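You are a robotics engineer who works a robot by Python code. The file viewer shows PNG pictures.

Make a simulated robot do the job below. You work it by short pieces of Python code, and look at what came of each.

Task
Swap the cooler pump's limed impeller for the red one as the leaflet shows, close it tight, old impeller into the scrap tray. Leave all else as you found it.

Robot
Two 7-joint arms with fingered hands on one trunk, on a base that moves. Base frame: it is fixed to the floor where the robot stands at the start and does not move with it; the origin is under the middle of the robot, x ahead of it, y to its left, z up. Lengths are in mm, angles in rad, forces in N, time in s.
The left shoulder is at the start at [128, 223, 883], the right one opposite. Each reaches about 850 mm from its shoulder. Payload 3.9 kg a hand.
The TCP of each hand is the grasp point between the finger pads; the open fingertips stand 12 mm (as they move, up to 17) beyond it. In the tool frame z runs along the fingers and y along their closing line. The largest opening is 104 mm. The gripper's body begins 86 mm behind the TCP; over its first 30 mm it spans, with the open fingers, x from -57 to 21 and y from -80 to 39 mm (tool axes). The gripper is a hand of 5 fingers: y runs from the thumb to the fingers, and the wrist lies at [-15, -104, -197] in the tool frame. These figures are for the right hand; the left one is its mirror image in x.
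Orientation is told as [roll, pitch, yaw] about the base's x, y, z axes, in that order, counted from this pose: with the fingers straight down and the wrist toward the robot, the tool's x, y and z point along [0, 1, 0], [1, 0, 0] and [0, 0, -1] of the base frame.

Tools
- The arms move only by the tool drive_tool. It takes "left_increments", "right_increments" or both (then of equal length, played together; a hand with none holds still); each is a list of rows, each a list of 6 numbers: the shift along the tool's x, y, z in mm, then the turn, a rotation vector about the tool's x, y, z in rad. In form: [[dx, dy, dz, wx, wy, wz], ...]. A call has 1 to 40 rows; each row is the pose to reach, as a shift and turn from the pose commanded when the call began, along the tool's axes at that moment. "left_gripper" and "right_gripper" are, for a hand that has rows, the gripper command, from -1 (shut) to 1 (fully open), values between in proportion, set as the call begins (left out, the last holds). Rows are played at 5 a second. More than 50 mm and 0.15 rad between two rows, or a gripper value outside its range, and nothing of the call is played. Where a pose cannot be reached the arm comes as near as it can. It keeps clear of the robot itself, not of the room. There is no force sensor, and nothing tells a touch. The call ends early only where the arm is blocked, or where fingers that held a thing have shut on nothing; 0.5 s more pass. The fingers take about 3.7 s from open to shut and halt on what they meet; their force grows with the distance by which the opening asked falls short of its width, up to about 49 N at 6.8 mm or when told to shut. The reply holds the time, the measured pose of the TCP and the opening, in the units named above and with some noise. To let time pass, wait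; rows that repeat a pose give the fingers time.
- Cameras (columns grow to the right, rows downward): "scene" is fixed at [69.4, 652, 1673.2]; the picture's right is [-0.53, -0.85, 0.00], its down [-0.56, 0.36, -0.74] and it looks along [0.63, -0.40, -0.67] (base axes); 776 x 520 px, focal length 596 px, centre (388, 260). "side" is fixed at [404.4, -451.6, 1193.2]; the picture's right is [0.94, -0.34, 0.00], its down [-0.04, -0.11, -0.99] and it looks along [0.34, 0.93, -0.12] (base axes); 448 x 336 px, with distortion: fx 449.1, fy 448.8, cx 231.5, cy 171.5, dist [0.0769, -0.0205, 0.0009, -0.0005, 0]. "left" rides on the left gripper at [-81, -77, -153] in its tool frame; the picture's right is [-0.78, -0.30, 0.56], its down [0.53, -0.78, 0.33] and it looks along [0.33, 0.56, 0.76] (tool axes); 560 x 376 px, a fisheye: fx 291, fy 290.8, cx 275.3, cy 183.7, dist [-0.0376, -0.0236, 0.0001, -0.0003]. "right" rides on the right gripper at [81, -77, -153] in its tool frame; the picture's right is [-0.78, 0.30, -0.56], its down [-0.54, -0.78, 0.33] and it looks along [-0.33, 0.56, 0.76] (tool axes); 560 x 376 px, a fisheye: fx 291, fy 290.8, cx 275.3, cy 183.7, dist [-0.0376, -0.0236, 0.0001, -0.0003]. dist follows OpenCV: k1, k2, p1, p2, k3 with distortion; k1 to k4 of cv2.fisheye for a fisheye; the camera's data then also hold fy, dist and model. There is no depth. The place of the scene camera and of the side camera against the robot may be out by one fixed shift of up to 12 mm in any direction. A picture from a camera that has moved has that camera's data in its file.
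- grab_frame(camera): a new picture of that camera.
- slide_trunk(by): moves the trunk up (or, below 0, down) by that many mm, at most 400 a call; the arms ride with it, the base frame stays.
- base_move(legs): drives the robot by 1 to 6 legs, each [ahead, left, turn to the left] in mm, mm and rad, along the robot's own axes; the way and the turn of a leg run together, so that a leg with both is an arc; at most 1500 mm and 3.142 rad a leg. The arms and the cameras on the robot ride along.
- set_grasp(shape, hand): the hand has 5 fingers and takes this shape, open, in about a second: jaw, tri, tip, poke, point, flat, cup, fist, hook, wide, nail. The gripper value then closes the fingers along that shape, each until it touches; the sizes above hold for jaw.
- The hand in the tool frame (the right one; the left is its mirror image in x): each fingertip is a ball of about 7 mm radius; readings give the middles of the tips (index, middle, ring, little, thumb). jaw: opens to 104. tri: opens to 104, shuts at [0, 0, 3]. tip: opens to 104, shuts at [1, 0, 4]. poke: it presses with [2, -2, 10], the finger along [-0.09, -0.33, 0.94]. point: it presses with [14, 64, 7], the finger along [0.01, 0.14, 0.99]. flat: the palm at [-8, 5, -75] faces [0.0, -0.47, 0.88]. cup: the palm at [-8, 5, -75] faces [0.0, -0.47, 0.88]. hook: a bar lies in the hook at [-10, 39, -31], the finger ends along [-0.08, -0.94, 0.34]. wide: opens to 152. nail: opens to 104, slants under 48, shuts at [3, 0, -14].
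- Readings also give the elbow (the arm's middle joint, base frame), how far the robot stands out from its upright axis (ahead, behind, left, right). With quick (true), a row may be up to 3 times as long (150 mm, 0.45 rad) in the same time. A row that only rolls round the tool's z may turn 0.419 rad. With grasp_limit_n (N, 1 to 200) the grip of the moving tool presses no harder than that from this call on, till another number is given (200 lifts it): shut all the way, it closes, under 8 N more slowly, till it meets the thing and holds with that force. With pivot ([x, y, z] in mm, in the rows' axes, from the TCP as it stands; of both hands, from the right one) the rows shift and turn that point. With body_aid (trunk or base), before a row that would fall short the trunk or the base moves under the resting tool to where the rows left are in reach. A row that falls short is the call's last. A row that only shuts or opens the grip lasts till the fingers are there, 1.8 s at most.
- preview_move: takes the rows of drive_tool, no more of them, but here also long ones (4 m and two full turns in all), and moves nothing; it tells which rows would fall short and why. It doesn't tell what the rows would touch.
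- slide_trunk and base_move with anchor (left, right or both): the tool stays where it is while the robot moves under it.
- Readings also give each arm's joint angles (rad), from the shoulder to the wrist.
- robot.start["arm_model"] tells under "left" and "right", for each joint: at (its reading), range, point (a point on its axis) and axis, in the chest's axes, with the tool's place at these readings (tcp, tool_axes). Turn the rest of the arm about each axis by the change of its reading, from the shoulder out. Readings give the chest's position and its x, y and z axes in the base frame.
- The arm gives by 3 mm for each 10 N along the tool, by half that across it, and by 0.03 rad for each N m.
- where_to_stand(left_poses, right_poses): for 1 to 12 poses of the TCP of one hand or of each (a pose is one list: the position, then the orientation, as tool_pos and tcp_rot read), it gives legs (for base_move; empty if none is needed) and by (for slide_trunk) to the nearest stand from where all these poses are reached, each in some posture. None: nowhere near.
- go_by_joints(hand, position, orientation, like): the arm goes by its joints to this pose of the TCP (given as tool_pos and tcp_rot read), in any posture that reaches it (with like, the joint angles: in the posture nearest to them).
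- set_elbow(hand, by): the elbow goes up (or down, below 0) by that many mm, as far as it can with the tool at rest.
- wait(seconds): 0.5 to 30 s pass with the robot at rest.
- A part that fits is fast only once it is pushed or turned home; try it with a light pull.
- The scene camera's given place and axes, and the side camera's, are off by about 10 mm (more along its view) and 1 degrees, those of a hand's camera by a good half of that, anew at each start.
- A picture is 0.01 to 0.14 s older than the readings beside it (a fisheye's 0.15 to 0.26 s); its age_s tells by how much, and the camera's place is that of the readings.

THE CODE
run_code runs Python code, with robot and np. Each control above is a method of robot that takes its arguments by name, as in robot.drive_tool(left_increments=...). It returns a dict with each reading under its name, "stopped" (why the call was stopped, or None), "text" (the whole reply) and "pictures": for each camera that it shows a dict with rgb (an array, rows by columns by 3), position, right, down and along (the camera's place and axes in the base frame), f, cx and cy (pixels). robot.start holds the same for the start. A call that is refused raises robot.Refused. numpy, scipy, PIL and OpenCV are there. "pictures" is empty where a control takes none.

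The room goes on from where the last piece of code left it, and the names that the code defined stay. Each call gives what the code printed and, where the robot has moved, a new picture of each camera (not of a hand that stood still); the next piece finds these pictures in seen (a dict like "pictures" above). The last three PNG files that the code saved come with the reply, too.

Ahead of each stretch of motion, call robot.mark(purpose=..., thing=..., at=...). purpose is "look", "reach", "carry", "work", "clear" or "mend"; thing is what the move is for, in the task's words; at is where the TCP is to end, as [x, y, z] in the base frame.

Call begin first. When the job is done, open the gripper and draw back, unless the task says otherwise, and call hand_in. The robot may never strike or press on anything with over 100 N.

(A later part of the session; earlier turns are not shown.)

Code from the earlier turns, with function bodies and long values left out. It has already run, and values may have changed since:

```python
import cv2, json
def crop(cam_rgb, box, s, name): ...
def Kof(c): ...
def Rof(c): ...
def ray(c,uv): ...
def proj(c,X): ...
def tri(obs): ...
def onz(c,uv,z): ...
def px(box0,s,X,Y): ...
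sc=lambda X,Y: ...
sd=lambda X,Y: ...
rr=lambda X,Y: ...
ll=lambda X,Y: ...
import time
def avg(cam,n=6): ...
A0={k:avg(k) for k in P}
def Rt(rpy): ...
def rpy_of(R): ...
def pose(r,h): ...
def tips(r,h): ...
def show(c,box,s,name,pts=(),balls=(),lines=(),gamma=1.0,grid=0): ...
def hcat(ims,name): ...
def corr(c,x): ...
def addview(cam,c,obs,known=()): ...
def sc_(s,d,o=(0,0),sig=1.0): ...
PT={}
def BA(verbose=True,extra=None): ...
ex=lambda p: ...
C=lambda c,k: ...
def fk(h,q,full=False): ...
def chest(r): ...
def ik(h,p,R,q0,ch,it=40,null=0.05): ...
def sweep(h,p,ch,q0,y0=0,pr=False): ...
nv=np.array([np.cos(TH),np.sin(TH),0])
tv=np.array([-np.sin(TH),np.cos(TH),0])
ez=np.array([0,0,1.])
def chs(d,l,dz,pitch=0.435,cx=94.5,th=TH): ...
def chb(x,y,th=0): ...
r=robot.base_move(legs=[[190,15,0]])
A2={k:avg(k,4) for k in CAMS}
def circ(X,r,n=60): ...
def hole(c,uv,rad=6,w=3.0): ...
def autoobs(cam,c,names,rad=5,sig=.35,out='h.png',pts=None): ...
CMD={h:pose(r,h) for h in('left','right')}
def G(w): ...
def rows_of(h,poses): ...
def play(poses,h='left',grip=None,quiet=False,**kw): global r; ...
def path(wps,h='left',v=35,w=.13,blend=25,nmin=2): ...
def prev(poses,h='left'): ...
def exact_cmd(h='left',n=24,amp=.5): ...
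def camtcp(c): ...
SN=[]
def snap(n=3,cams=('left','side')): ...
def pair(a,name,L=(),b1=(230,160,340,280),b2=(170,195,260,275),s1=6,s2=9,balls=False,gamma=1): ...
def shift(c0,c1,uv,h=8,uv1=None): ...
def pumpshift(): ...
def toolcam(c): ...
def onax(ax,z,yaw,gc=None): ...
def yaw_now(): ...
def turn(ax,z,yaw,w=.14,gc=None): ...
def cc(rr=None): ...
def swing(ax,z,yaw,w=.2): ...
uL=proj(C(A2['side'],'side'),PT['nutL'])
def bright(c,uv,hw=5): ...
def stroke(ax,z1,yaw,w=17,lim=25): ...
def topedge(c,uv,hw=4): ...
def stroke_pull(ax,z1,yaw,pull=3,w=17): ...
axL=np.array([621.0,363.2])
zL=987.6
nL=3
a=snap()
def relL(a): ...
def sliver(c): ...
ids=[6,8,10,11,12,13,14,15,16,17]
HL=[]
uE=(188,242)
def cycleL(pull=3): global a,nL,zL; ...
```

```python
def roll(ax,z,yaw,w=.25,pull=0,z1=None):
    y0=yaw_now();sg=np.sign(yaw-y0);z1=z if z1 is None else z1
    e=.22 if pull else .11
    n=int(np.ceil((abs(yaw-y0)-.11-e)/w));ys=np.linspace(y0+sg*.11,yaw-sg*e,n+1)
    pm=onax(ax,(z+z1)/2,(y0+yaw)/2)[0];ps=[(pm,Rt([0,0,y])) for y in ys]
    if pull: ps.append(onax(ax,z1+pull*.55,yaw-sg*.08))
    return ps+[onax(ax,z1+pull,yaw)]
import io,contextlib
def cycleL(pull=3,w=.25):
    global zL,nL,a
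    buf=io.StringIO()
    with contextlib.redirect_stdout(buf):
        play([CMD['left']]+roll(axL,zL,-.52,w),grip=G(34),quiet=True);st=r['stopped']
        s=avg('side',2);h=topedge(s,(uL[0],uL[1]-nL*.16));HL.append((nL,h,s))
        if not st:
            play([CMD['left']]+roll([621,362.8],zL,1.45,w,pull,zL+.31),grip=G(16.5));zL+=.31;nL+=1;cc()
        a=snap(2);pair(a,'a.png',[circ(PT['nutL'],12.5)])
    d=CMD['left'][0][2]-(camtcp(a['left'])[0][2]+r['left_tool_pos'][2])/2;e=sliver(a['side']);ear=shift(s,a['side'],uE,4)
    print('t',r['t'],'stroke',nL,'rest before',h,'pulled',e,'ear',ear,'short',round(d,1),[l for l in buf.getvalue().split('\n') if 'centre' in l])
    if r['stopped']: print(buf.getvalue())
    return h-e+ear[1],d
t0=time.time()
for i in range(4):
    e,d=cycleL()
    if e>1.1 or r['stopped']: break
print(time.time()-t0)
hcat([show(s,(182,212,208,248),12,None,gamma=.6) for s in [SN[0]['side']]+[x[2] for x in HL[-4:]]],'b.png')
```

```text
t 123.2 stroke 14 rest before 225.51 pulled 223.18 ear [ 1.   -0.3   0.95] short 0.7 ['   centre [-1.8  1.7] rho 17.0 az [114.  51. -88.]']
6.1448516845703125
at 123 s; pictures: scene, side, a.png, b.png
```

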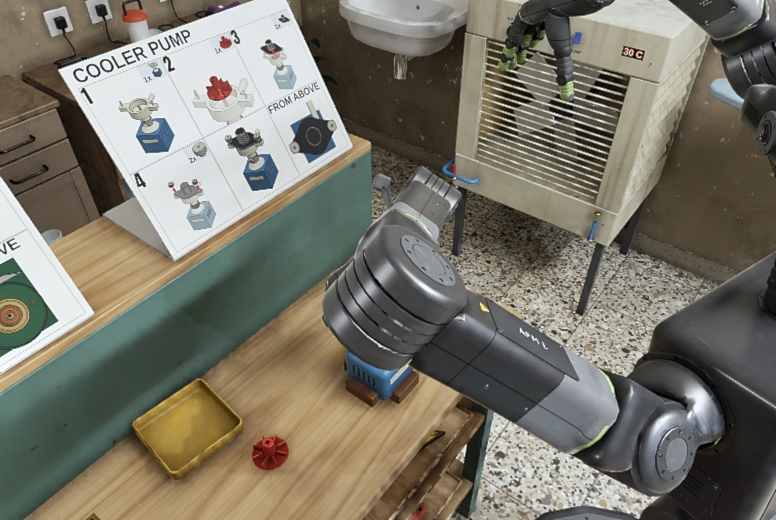

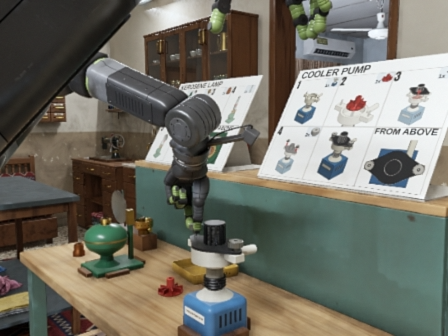

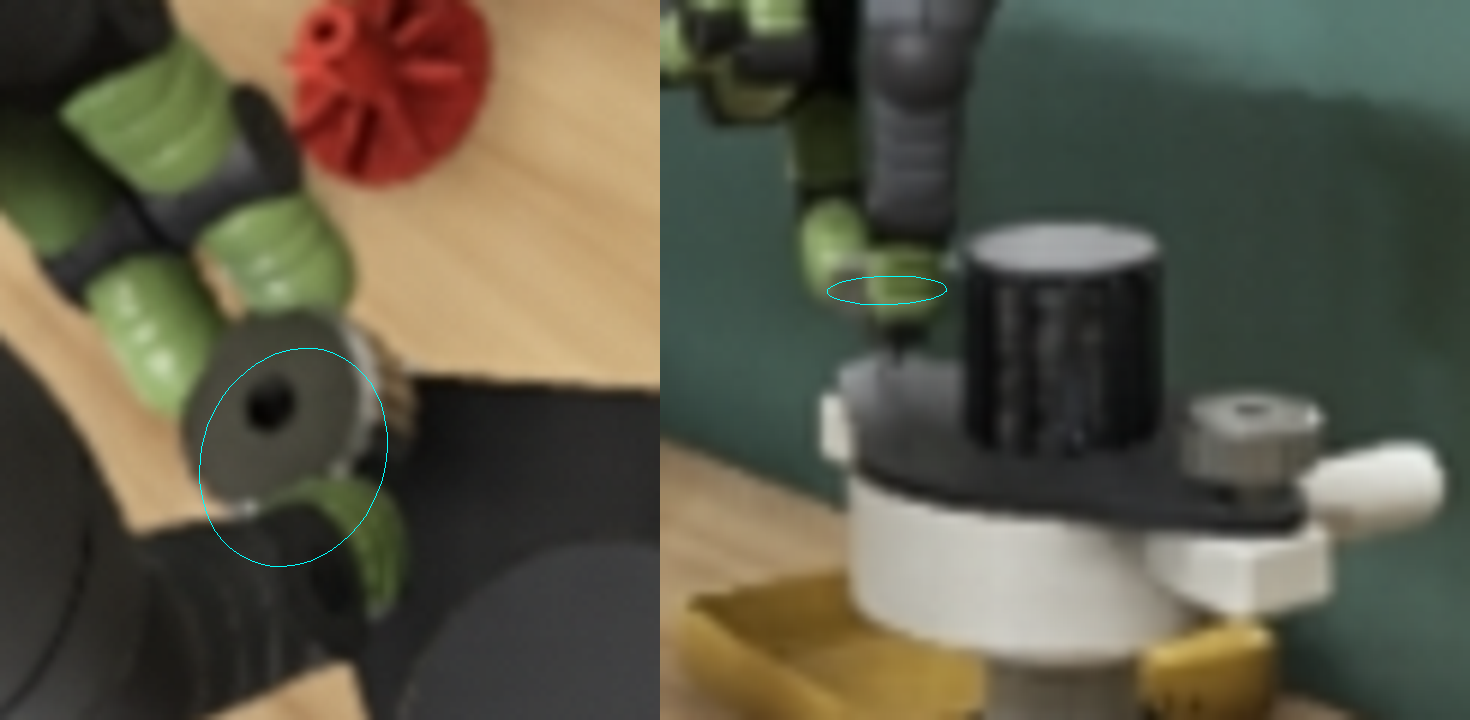

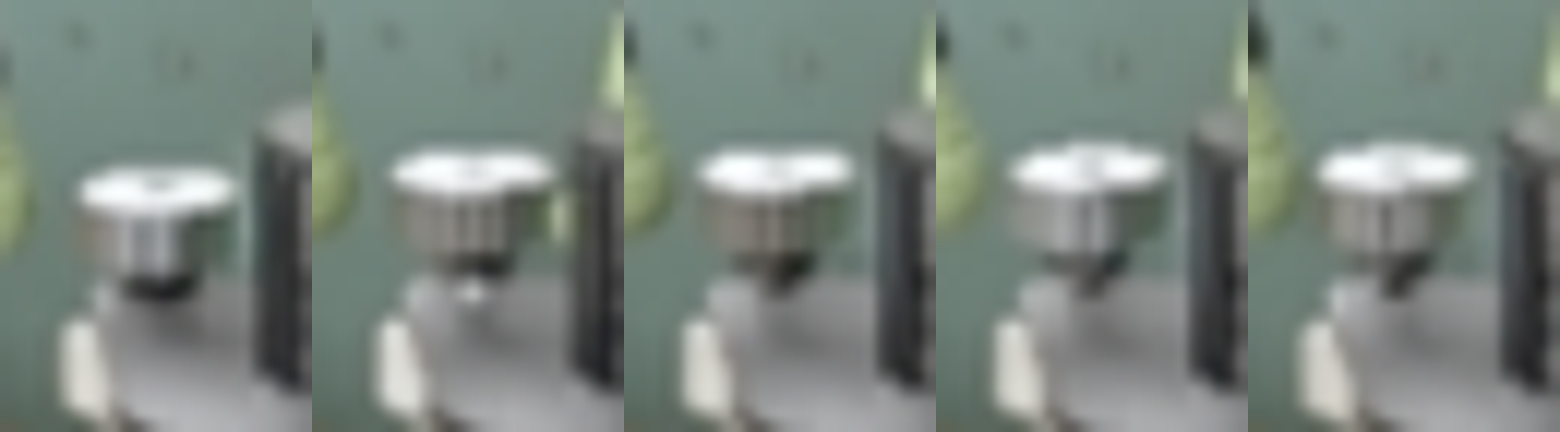

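```python
placeL=np.array([560.,440.])
robot.mark(purpose='carry',thing='left cover nut',at=[560,440,817])
p,R=CMD['left']
play([(p+[0,0,d],R) for d in(3,8,15,24,30)]);cc()
a=snap();pair(a,'a.png',[circ(PT['nutL'],3)],balls=True);pumpshift()
```

```text
t 124.7 pos [ 621.9  361.3 1023.1] rot [-0.003, 0.004, 1.448] err [-0.  -0.7 -0.9] [-0.004 -0.002 -0.002] open 21.0 
   tips [-8.3, 17.5, 2.6] [8.4, 14.7, 1.9] [0.0, -15.9, 1.8] q [-0.374, 2.412, 0.607, 1.976, 1.721, -1.66, 2.264]
   centre [-2.4  1.2] rho 17.3 az [110.  51. -82.]
snap 23 camtcp [ 621.75  361.34 1023.42] minus cmd [-0.16 -0.64 -0.61] [-5.3  0.9 -4.9]
side nutL[ 6.   -5.1   0.17] nutR[0.2  0.   0.93] knob[ 0.3  -0.1   0.98] earR[0.1  0.   0.99] spout[0.6  0.   0.99] label[ 0.4 -0.1  1. ]
right nutL[6.   4.5  0.47] nutR[-0.1  -0.5   0.95] knob[0.9  5.   0.18] earR[ 0.   -0.5   0.92] spout[ 0.3 -0.5  1. ] label[ 0.2  -0.6   0.98]
scene nutL[ 3.8  -1.5   0.14] nutR[0.3  6.   0.46] knob[ 6.   -4.2   0.06] earR[1.   6.   0.37] spout[6.   4.9  0.62] label[-6.    6.    0.84]
at 125 s; pictures: scene, left, side, a.png
```

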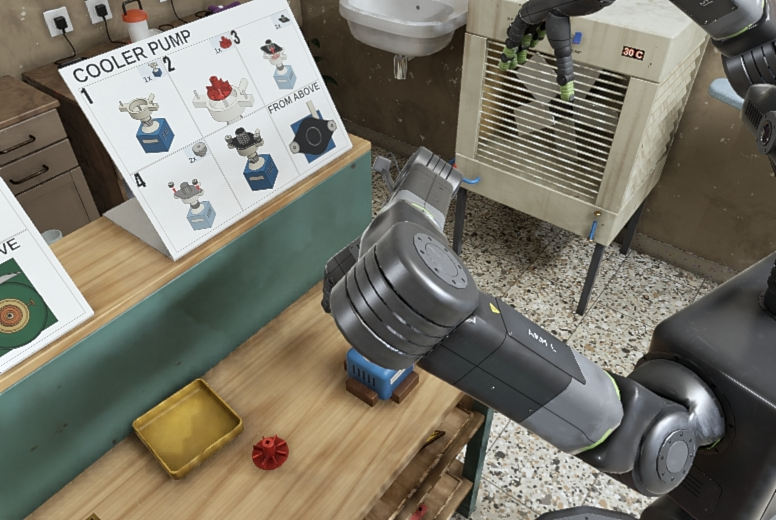

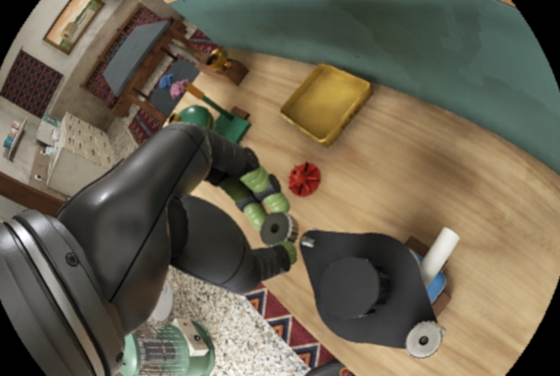

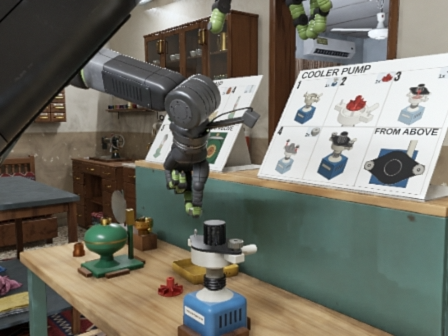

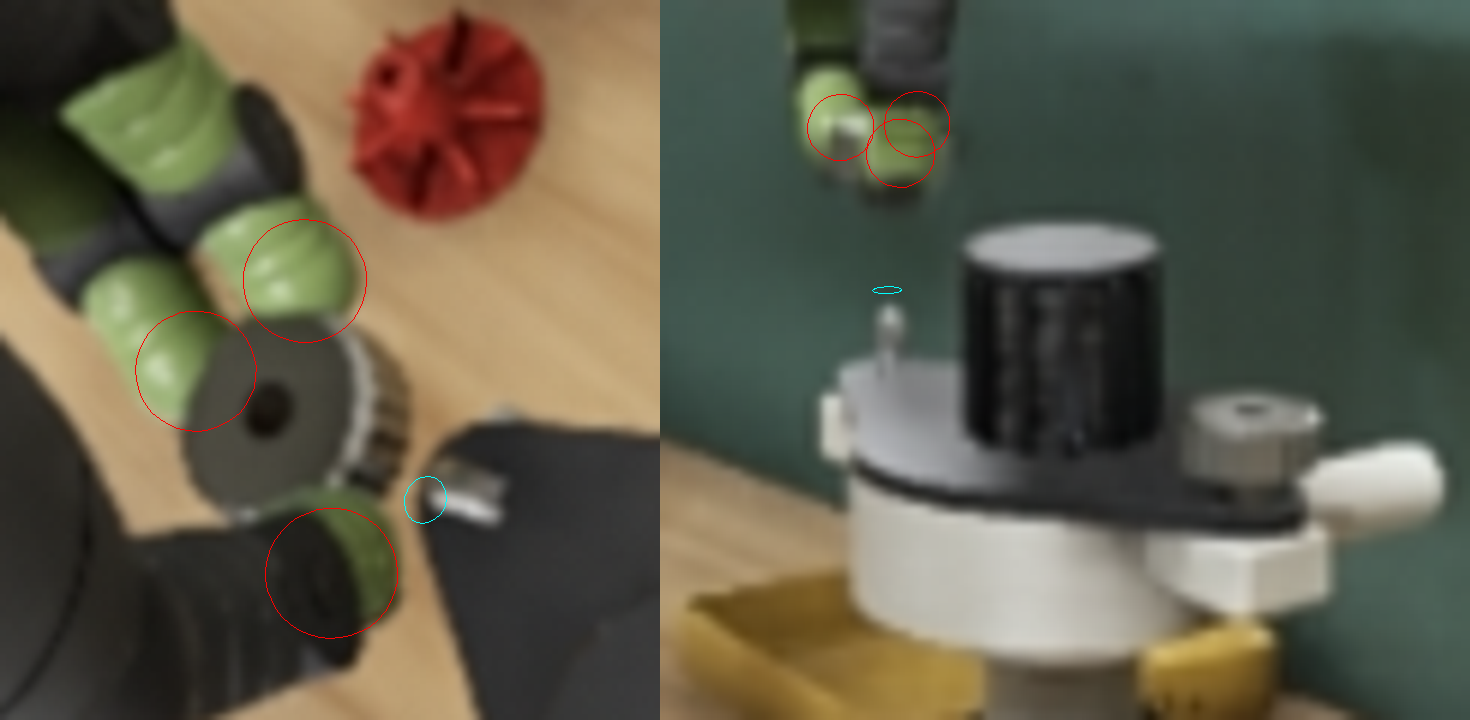

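```python
def NT(n,t,z): return n*nv+t*tv+z*ez
def ortho(c,z,n0,n1,t0,t1,res=1.0):
    N,T=np.meshgrid(np.arange(n1,n0,-res),np.arange(t1,t0,-res),indexing='ij')
    X=N.reshape(-1,1)*nv+T.reshape(-1,1)*tv+z*ez;U=proj(c,X).astype(np.float32)
    return cv2.remap(c['rgb'],U[:,0].reshape(N.shape),U[:,1].reshape(N.shape),cv2.INTER_CUBIC)
def hp(im):
    g=im.astype(np.float32)[...,2];g=cv2.GaussianBlur(g,(0,0),1)-cv2.GaussianBlur(g,(0,0),6);return (g-g.mean())/g.std()
for i,j in((0,6),(3,8),(7,12),(9,14),(5,23),(7,20),(9,23),(0,19)):
    zs=np.arange(788,812,.5);sc2=[(hp(ortho(C(SN[i]['left'],'left'),z,690,790,160,260))*hp(ortho(C(SN[j]['left'],'left'),z,690,790,160,260))).mean() for z in zs]
    sc3=[(hp(ortho(C(A2['left'],'left'),z,820,930,80,260))*hp(ortho(C(SN[j]['left'],'left'),z,820,930,80,260))).mean() for z in zs]
    sc4=[(hp(ortho(C(A0['left'],'left'),z,820,930,120,260))*hp(ortho(C(SN[j]['left'],'left'),z,820,930,120,260))).mean() for z in zs]
    print(i,j,*[(zs[np.argmax(s)],round(max(s),2)) for s in(sc2,sc3,sc4)])
ib=np.r_[PT['imp'][:2],800]
L=[circ(ib,29),circ(PT['imp'],8.5)]
hcat([show(C(A2['side'],'side'),(150,268,190,305),14,None,lines=L),show(C(A2['left'],'left'),(310,258,360,308),10,None,lines=L),show(C(A0['scene'],'scene'),(245,428,295,478),10,None,lines=L)],'a.png')
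```

```text
0 6 (np.float64(793.5), np.float32(0.11)) (np.float64(795.0), np.float32(0.81)) (np.float64(801.0), np.float32(0.78))
3 8 (np.float64(794.5), np.float32(0.12)) (np.float64(793.0), np.float32(0.79)) (np.float64(800.5), np.float32(0.77))
7 12 (np.float64(791.5), np.float32(0.08)) (np.float64(788.0), np.float32(0.67)) (np.float64(798.0), np.float32(0.7))
9 14 (np.float64(797.0), np.float32(0.16)) (np.float64(791.5), np.float32(0.78)) (np.float64(800.0), np.float32(0.77))
5 23 (np.float64(796.5), np.float32(0.1)) (np.float64(793.0), np.float32(0.81)) (np.float64(800.0), np.float32(0.8))
7 20 (np.float64(791.5), np.float32(0.13)) (np.float64(788.0), np.float32(0.76)) (np.float64(798.0), np.float32(0.79))
9 23 (np.float64(798.0), np.float32(0.23)) (np.float64(793.0), np.float32(0.81)) (np.float64(800.0), np.float32(0.8))
0 19 (np.float64(793.5), np.float32(0.17)) (np.float64(798.5), np.float32(0.81)) (np.float64(802.0), np.float32(0.79))
at 125 s; pictures: a.png
```

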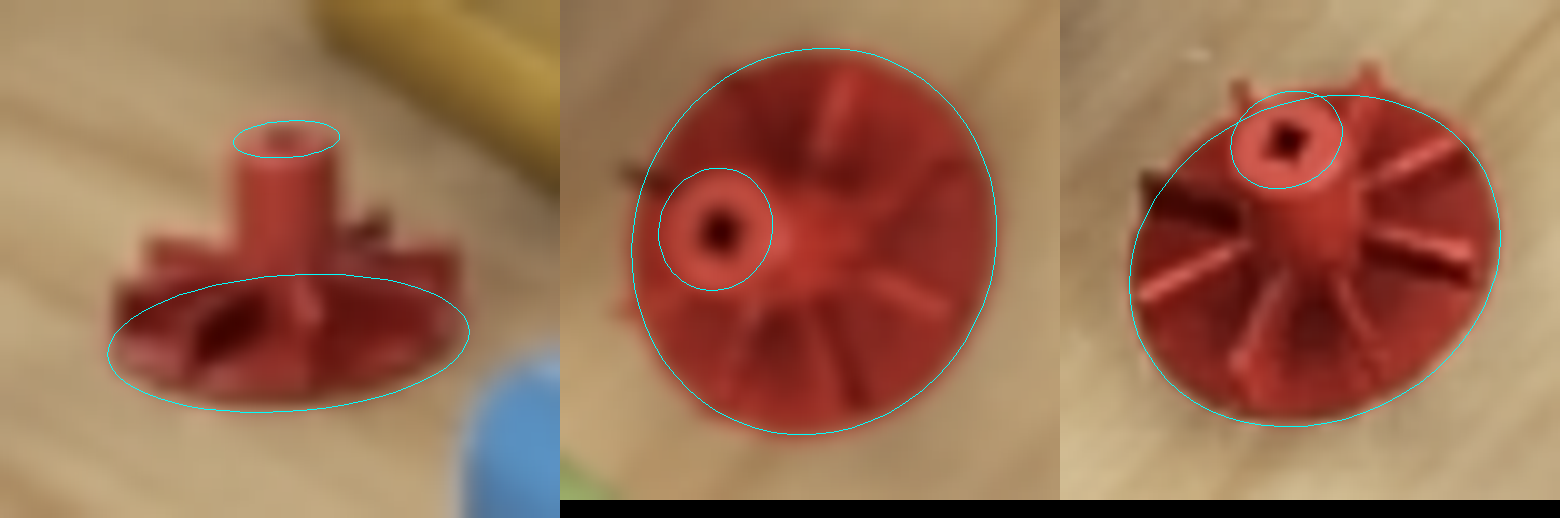

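```python
plL=NT(700,220,813)
robot.mark(purpose='carry',thing='left cover nut',at=list(map(float,plL)))
ps=path([(NT(703,212,1018),.85),(NT(700,222,900),.1),(plL+[0,0,6],0)],v=35,w=.14,blend=40)
prev(ps)
play(ps);cc()
a=snap()
b2=(135,275,205,336)
pair(a,'a.png',[circ(np.r_[plL[:2],800],7)],b2=b2,s2=12,balls=False)
```

```text
every row is in reach
left fingertips at the last pose, as now bent (base frame): [[603.0, 434.0, 816.0], [601.0, 451.0, 817.0], [582.0, 467.0, 885.0], [581.0, 479.0, 890.0], [570.0, 442.0, 817.0]]
t 128.0 pos [585.5 442.1 819.5] rot [0.002, 0.001, 0.004] err [-0.6  0.7  0.5] [0.002 0.001 0.004] open 18.4 
   tips [-9.0, 17.0, 3.0] [7.9, 14.0, 3.5] [0.0, -17.2, 3.3] q [-0.182, 0.984, 0.449, 2.155, 0.951, -1.314, 0.274]
   centre [-3.3  0.2] rho 17.7 az [109.  51. -79.]
snap 24 camtcp [586.69 439.58 818.9 ] minus cmd [ 0.57 -1.86 -0.1 ] [ 2.  -0.5  3.6]
at 128 s; pictures: scene, left, side, a.png
```

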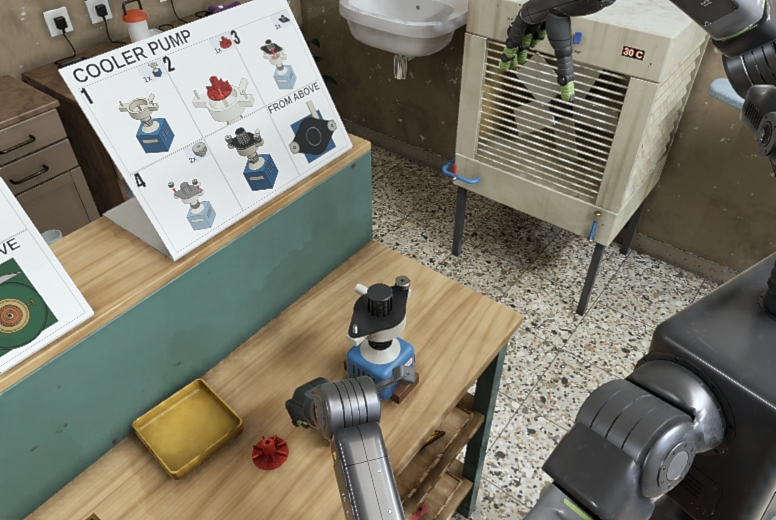

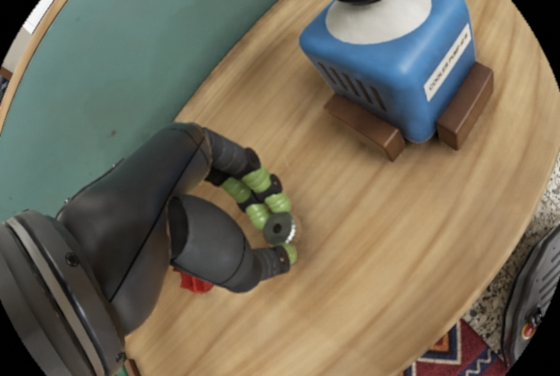

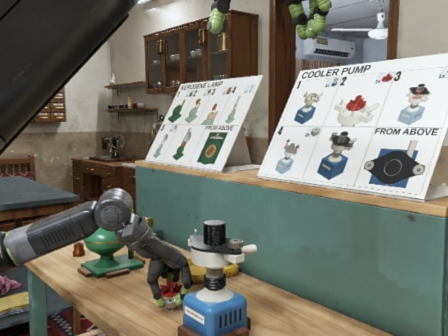

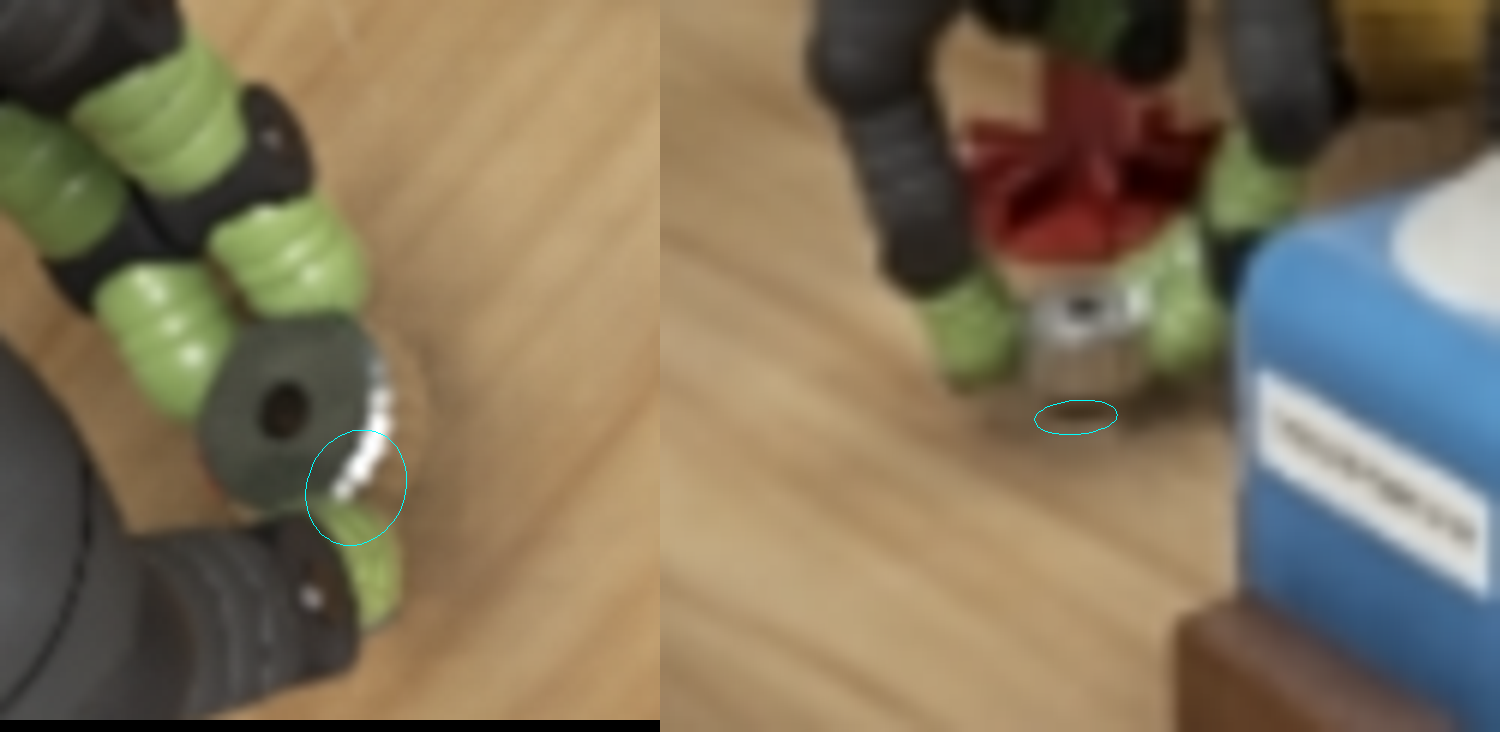

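```python
print(tri([(C(a['left'],'left'),px((230,160),6,285,410)),(C(a['side'],'side'),px((135,275),12,1082-660,305))]))
p,R=CMD['left']
play([(p-[0,0,d],R) for d in(2.5,4.5,6)]);cc()
a=snap();pair(a,'a.png',[circ(np.r_[plL[:2],800],7)],b2=b2,s2=12)
robot.mark(purpose='clear',thing='left cover nut',at=list(map(float,plL)))
play([CMD['left']],grip=G(38))
a=snap();pair(a,'b.png',[circ(np.r_[plL[:2],800],7)],b2=b2,s2=12)
pumpshift()
```

```text
(array([586.75 , 435.175, 822.708]), array([0.72, 0.72]))
t 129.2 pos [587.2 441.7 815.5] rot [0.001, -0.002, -0.003] err [1.1 0.3 2.5] [ 0.001 -0.002 -0.003] open 18.9 
   tips [-8.3, 15.6, 3.6] [9.7, 14.9, 2.7] [0.0, -15.5, 3.4] q [-0.187, 0.979, 0.445, 2.149, 0.951, -1.302, 0.26]
   centre [0.2 1.2] rho 16.7 az [120.  55. -91.]
snap 25 camtcp [586.53 440.07 814.39] minus cmd [ 0.41 -1.36  1.39] [ 3.  -0.7 -3.8]
t 130.7 pos [585.5 442.  812.5] rot [0.001, 0.0, -0.003] err [-0.6  0.6 -0.5] [ 0.001 -0.    -0.003] open 38.3 
   tips [-8.2, 26.5, 3.9] [7.4, 25.9, 4.3] [1.8, -26.9, 2.1] q [-0.19, 0.976, 0.443, 2.149, 0.948, -1.299, 0.257]
snap 26 camtcp [585.   441.52 813.16] minus cmd [-1.12  0.09  0.16] [ 2.5 -0.8 -5.9]
side nutL[ 6.  -5.4  0.3] nutR[ 0.7  -0.2   0.87] knob[ 0.1  -0.3   0.87] earR[0.2  0.   0.99] spout[ 0.4  -0.2   0.99] label[ 0.4 -0.1  1. ]
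right nutL[6.   1.   0.49] nutR[ 0.3  -1.    0.96] knob[ 0.4  -2.    0.65] earR[ 0.3  -0.7   0.92] spout[ 0.5 -0.7  1. ] label[ 0.2  -0.8   0.98]
scene nutL[-3.8  -0.8   0.45] nutR[-0.2  -0.1   0.97] knob[-0.4  -0.2   0.97] earR[-0.3  -0.1   0.98] spout[-0.3  -0.2   0.99] label[ 5.1  -6.    0.66]
at 131 s; pictures: scene, left, side, a.png, b.png
```

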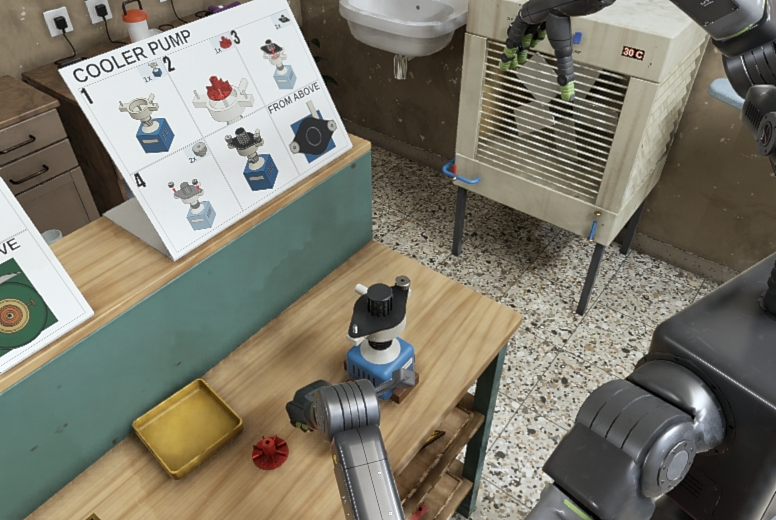

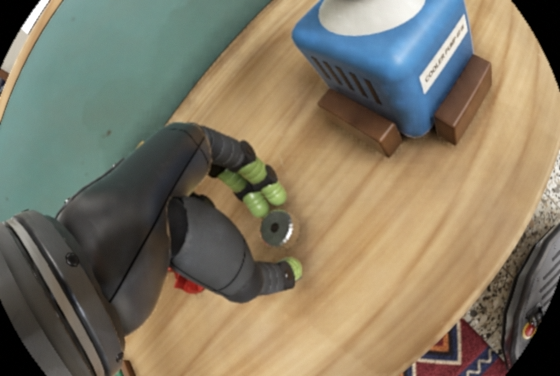

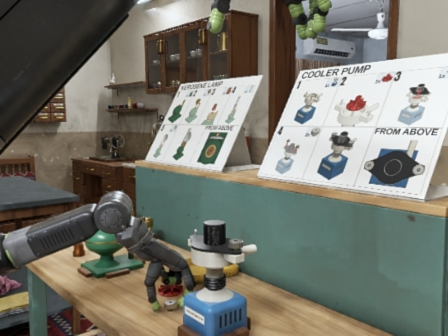

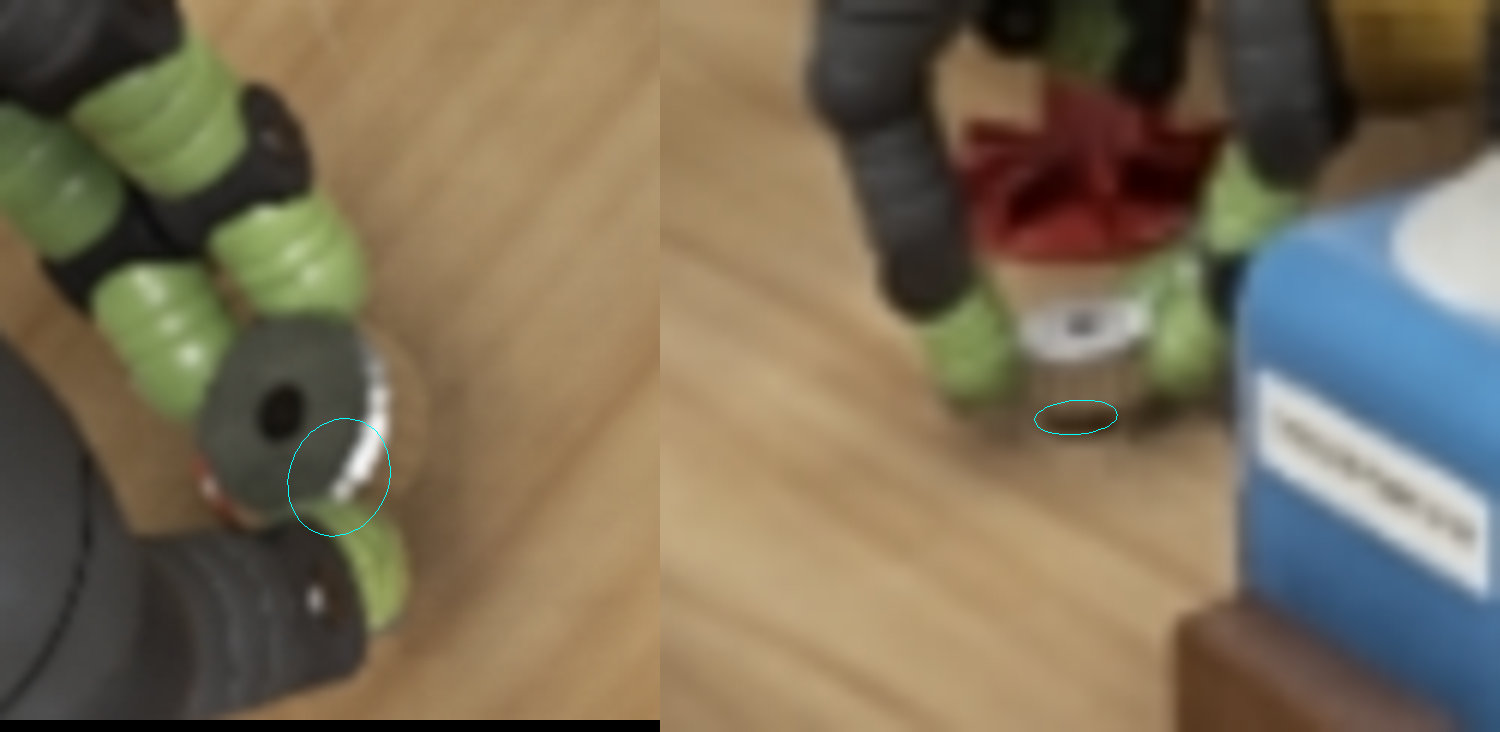

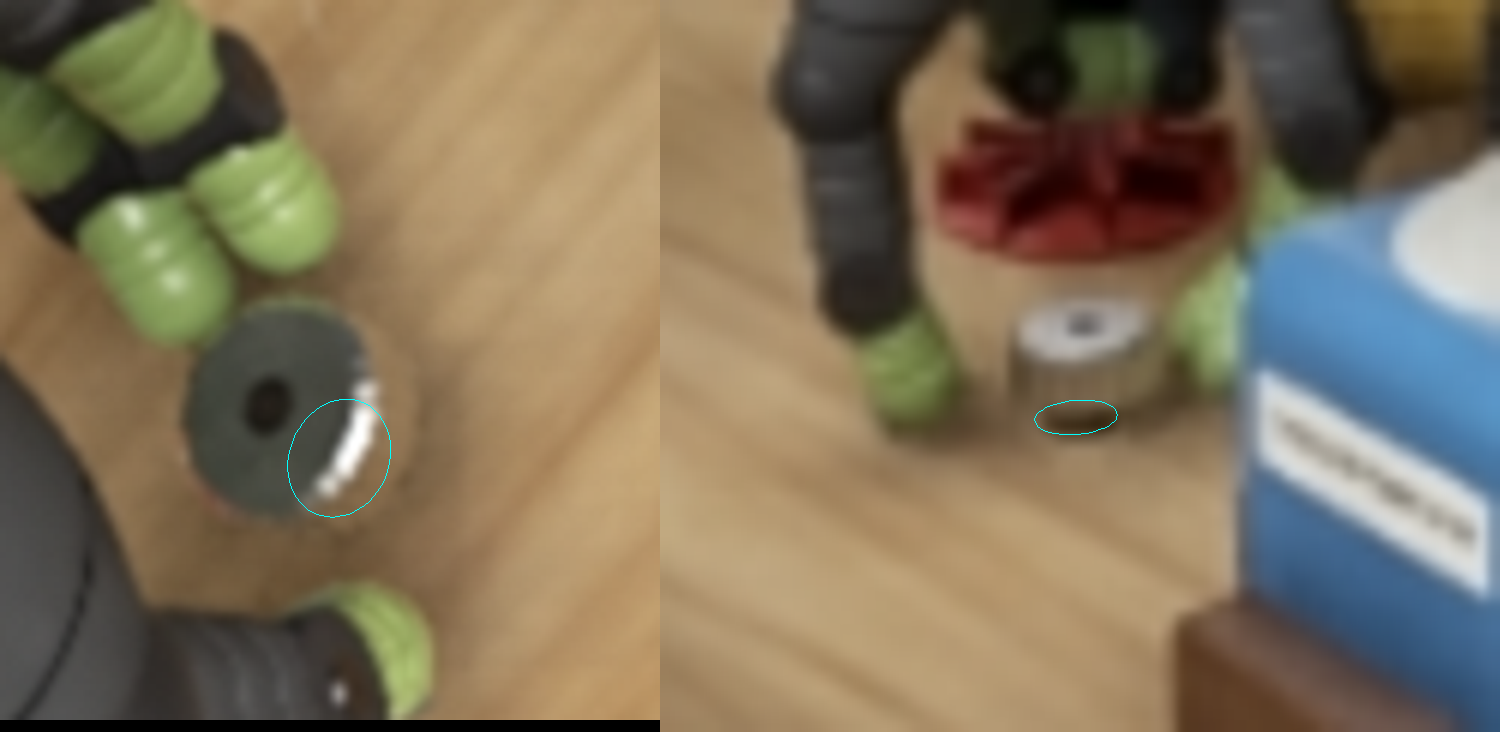

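```python
axR=np.array([662.0,250.3])
robot.mark(purpose='reach',thing='right cover nut',at=[662,250,987.5])
ps=path([(plL+[0,0,60],0),(NT(705,205,1045),-.35),(np.r_[axR,1042]+12*tv,-.7),onax(axR,1012,-.73)],v=35,w=.14,blend=45)
prev(ps+[onax(axR,987.5,y) for y in np.arange(-.73,1.3,.2)])
print(np.array([[p@nv,p@tv,p[2]] for p,_ in ps]).round())
play(ps)
a=snap();pair(a,'a.png',[circ(np.r_[axR,988.8],12.5)])
```

```text
every row is in reach
left fingertips at the last pose, as now bent (base frame): [[678.0, 272.0, 984.0], [662.0, 277.0, 984.0], [636.0, 250.0, 1043.0], [624.0, 252.0, 1050.0], [653.0, 224.0, 984.0]]
[[ 700.  220.  825.]
 [ 700.  220.  848.]
 [ 700.  219.  879.]
 [ 701.  216.  916.]
 [ 702.  213.  950.]
 [ 703.  210.  984.]
 [ 704.  206. 1016.]
 [ 705.  191. 1036.]
 [ 706.  165. 1044.]
 [ 706.  131. 1044.]
 [ 707.   97. 1043.]
 [ 707.   61. 1042.]
 [ 707.   28. 1035.]
 [ 707.   19. 1023.]
 [ 706.   15. 1012.]]
t 134.3 pos [ 660.5  250.3 1011.2] rot [0.001, 0.002, -0.729] err [-0.3  0.3 -0.8] [0.002 0.001 0.001] open 38.1 
   tips [-8.2, 26.5, 3.9] [7.4, 25.9, 4.3] [1.8, -26.9, 2.1] q [-0.389, 2.175, 0.618, 1.955, 2.114, -0.763, -0.084]
snap 27 camtcp [ 659.69  249.8  1010.38] minus cmd [-1.12 -0.22 -1.62] [ 2.1  2.1 -1.3]
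at 134 s; pictures: scene, left, side, a.png
```

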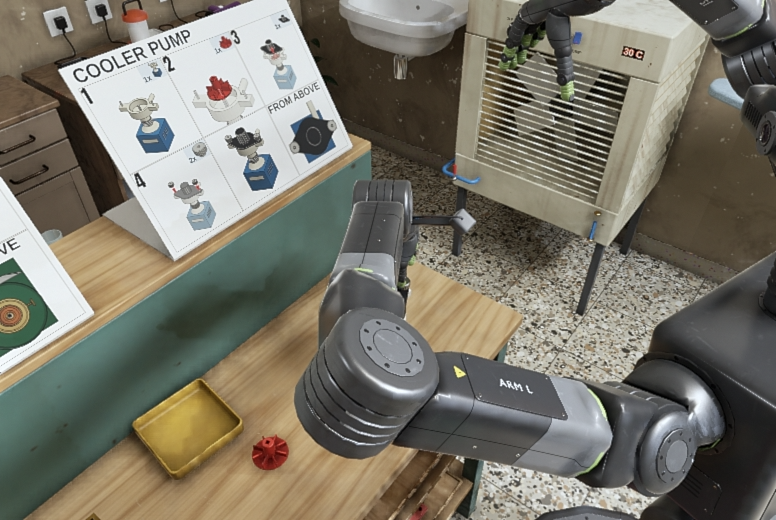

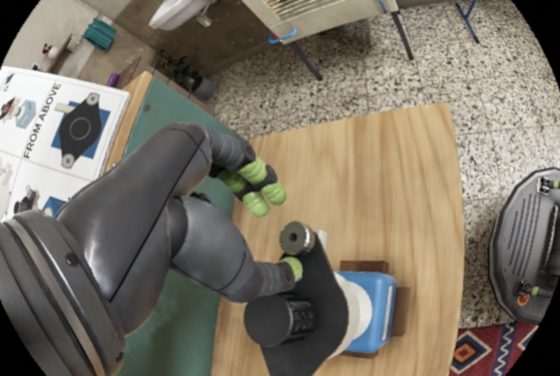

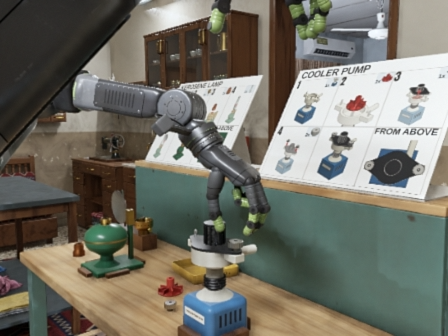

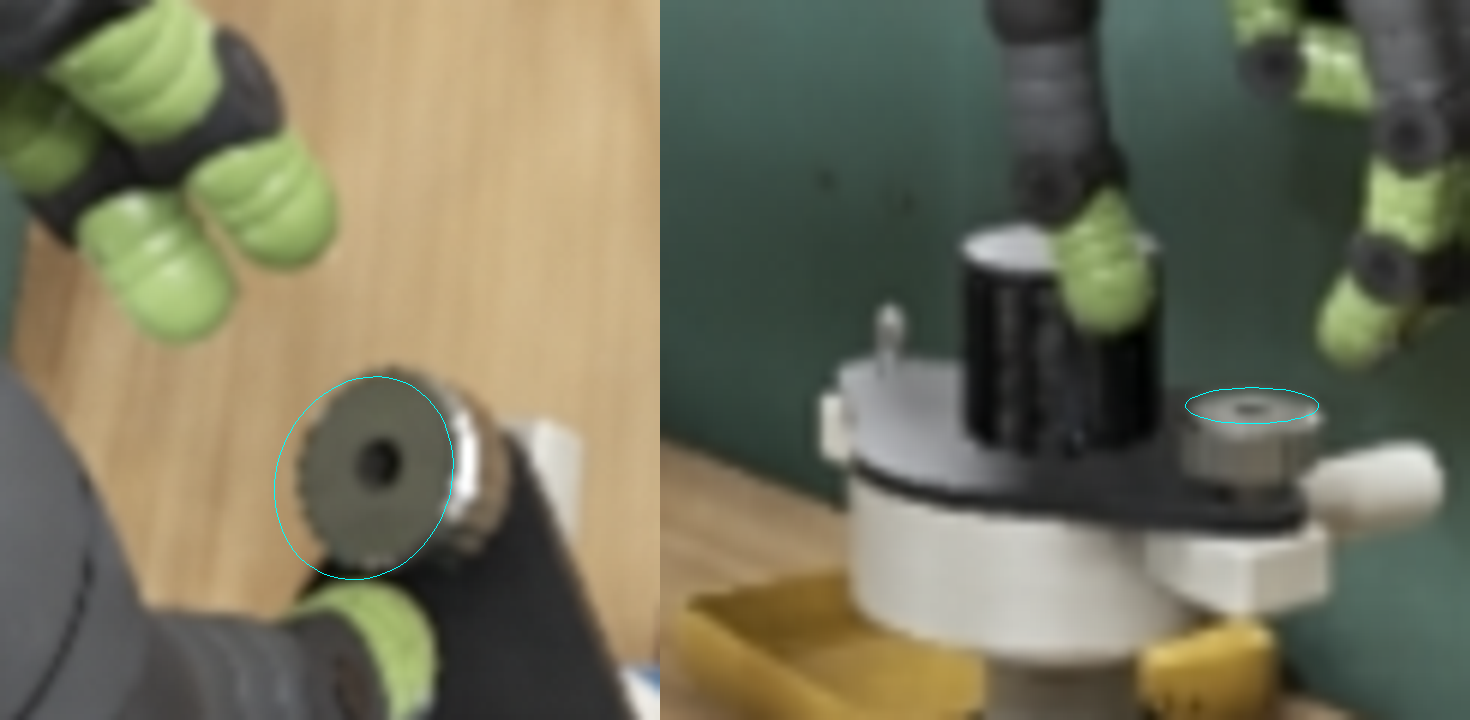

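```python
tcam=toolcam(a['left'])
q_=onz(tcam,px((230,160),6,379,464),1011.5-988.8);print(q_,CMD['left'][0]+CMD['left'][1]@q_)
print(onz(C(a['left'],'left'),px((230,160),6,379,464),988.8))
print('gripped ref',onz(tcam,px((230,160),6,258,428),-2.3))
axR=np.array([661.3,249.0])
play(path([onax(axR,987.2,-.73)],v=10),grip=G(34))
a=snap();pair(a,'a.png',[circ(np.r_[axR,988.8],12.5)])
```

```text
[-0.354  2.373 22.7  ] [662.344 248.176 989.3  ]
[660.433 247.974 988.8  ]
gripped ref [ 0.384  1.503 -2.3  ]
t 135.8 pos [658.8 248.2 987.4] rot [0.001, 0.002, -0.729] err [-1.3 -0.5  0.2] [0.002 0.001 0.001] open 35.0 
   tips [-8.6, 22.4, 4.2] [8.7, 24.4, 3.5] [0.3, -24.9, 2.1] q [-0.422, 2.171, 0.586, 1.986, 2.061, -0.696, -0.059]
snap 28 camtcp [659.59 247.9  986.15] minus cmd [-0.52 -0.82 -1.05] [ 4.   2.6 -0.1]
at 136 s; pictures: scene, left, side, a.png
```

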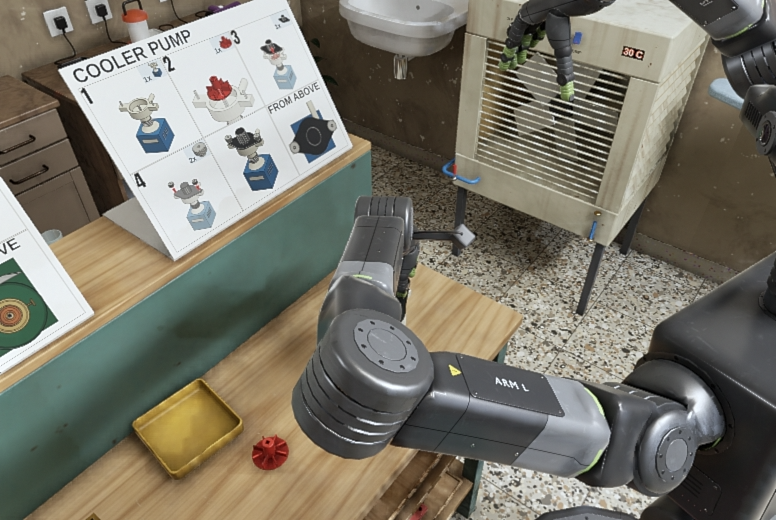

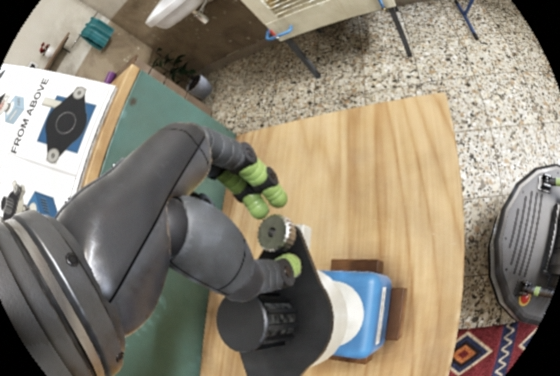

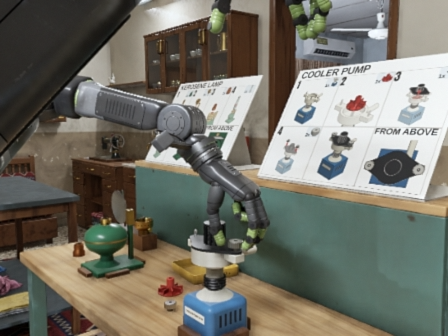

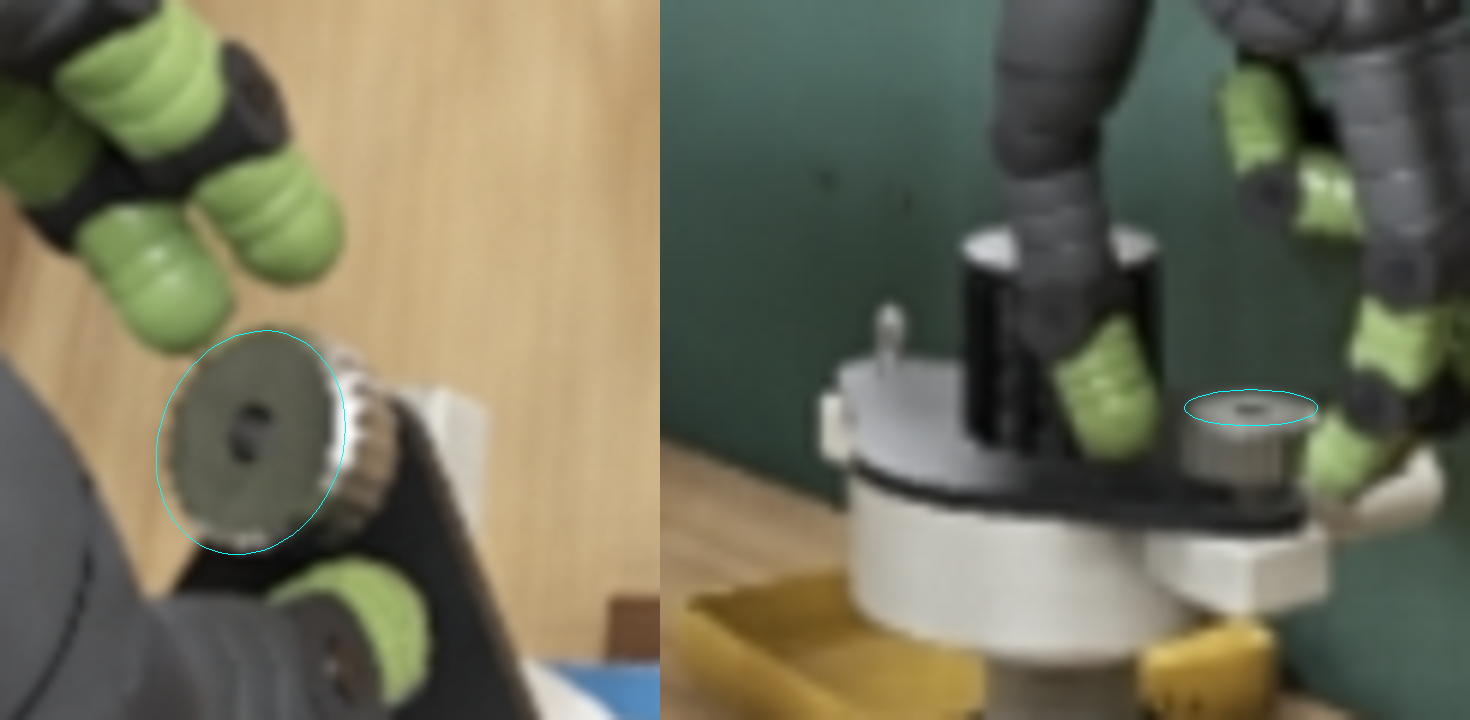

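```python
robot.mark(purpose='work',thing='right cover nut',at=[661,249,991])
axR=np.array([661.6,249.5]);zR=987.2;nR=0;angR=0
play([onax(axR,zR,-.73)]*1,grip=G(16));cc()
a0=snap(3)
play(turn(axR,zR+.3,1.08));cc();nR+=1;zR+=.3;angR+=1.81
a=snap();pair(a,'a.png',[circ(np.r_[axR,988.8],12.5)]);pumpshift()
hcat([show(s['left'],(250,210,305,260),9,None,gamma=.55) for s in(a0,a)],'b.png')
```

```text
t 137.2 pos [660.  249.8 986.6] rot [0.001, 0.0, -0.729] err [-0.4  0.6 -0.6] [ 0.001 -0.001  0.001] open 20.3 
   tips [-9.1, 14.9, 3.5] [9.2, 15.9, 3.1] [0.5, -16.6, 2.2] q [-0.426, 2.169, 0.586, 1.984, 2.059, -0.696, -0.063]
   centre [0.9 0.7] rho 17.3 az [125.  61. -91.]
snap 29 camtcp [659.99 250.63 985.95] minus cmd [-0.42  1.41 -1.25] [ 3.3  0.7 -0.8]
t 140.5 pos [663.  248.8 986.8] rot [-0.003, -0.001, 1.076] err [ 0.8  0.4 -0.7] [-0.001 -0.003 -0.004] open 18.6 
   tips [-9.1, 14.9, 3.5] [9.9, 15.7, 4.3] [-0.1, -17.1, 2.5] q [-0.716, 2.527, 0.969, 1.976, 1.559, -1.648, 2.239]
   centre [1.  0.5] rho 17.6 az [125.  60. -94.]
snap 30 camtcp [661.86 247.17 986.57] minus cmd [-0.3  -1.24 -0.93] [-4.  -3.3 -2.7]
side nutL[ 6.   -5.2   0.29] nutR[0.2  0.8  0.57] knob[-3.   0.1  0.9] earR[0.3  0.   0.97] spout[0.4  0.   0.96] label[ 0.3  -0.1   0.99]
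right nutL[ 3.2  -0.8   0.58] nutR[-5.6   3.6   0.36] knob[ 6.   -6.    0.45] earR[6.   2.1  0.37] spout[-1.4   6.    0.54] label[-6.    6.    0.66]
scene nutL[-3.7  -0.8   0.46] nutR[ 3.5  -6.    0.49] knob[-6.  -1.3  0.2] earR[ 0.3  -6.    0.03] spout[-6.    2.8   0.31] label[-0.1 -0.4  1. ]
at 141 s; pictures: scene, left, side, a.png, b.png
```

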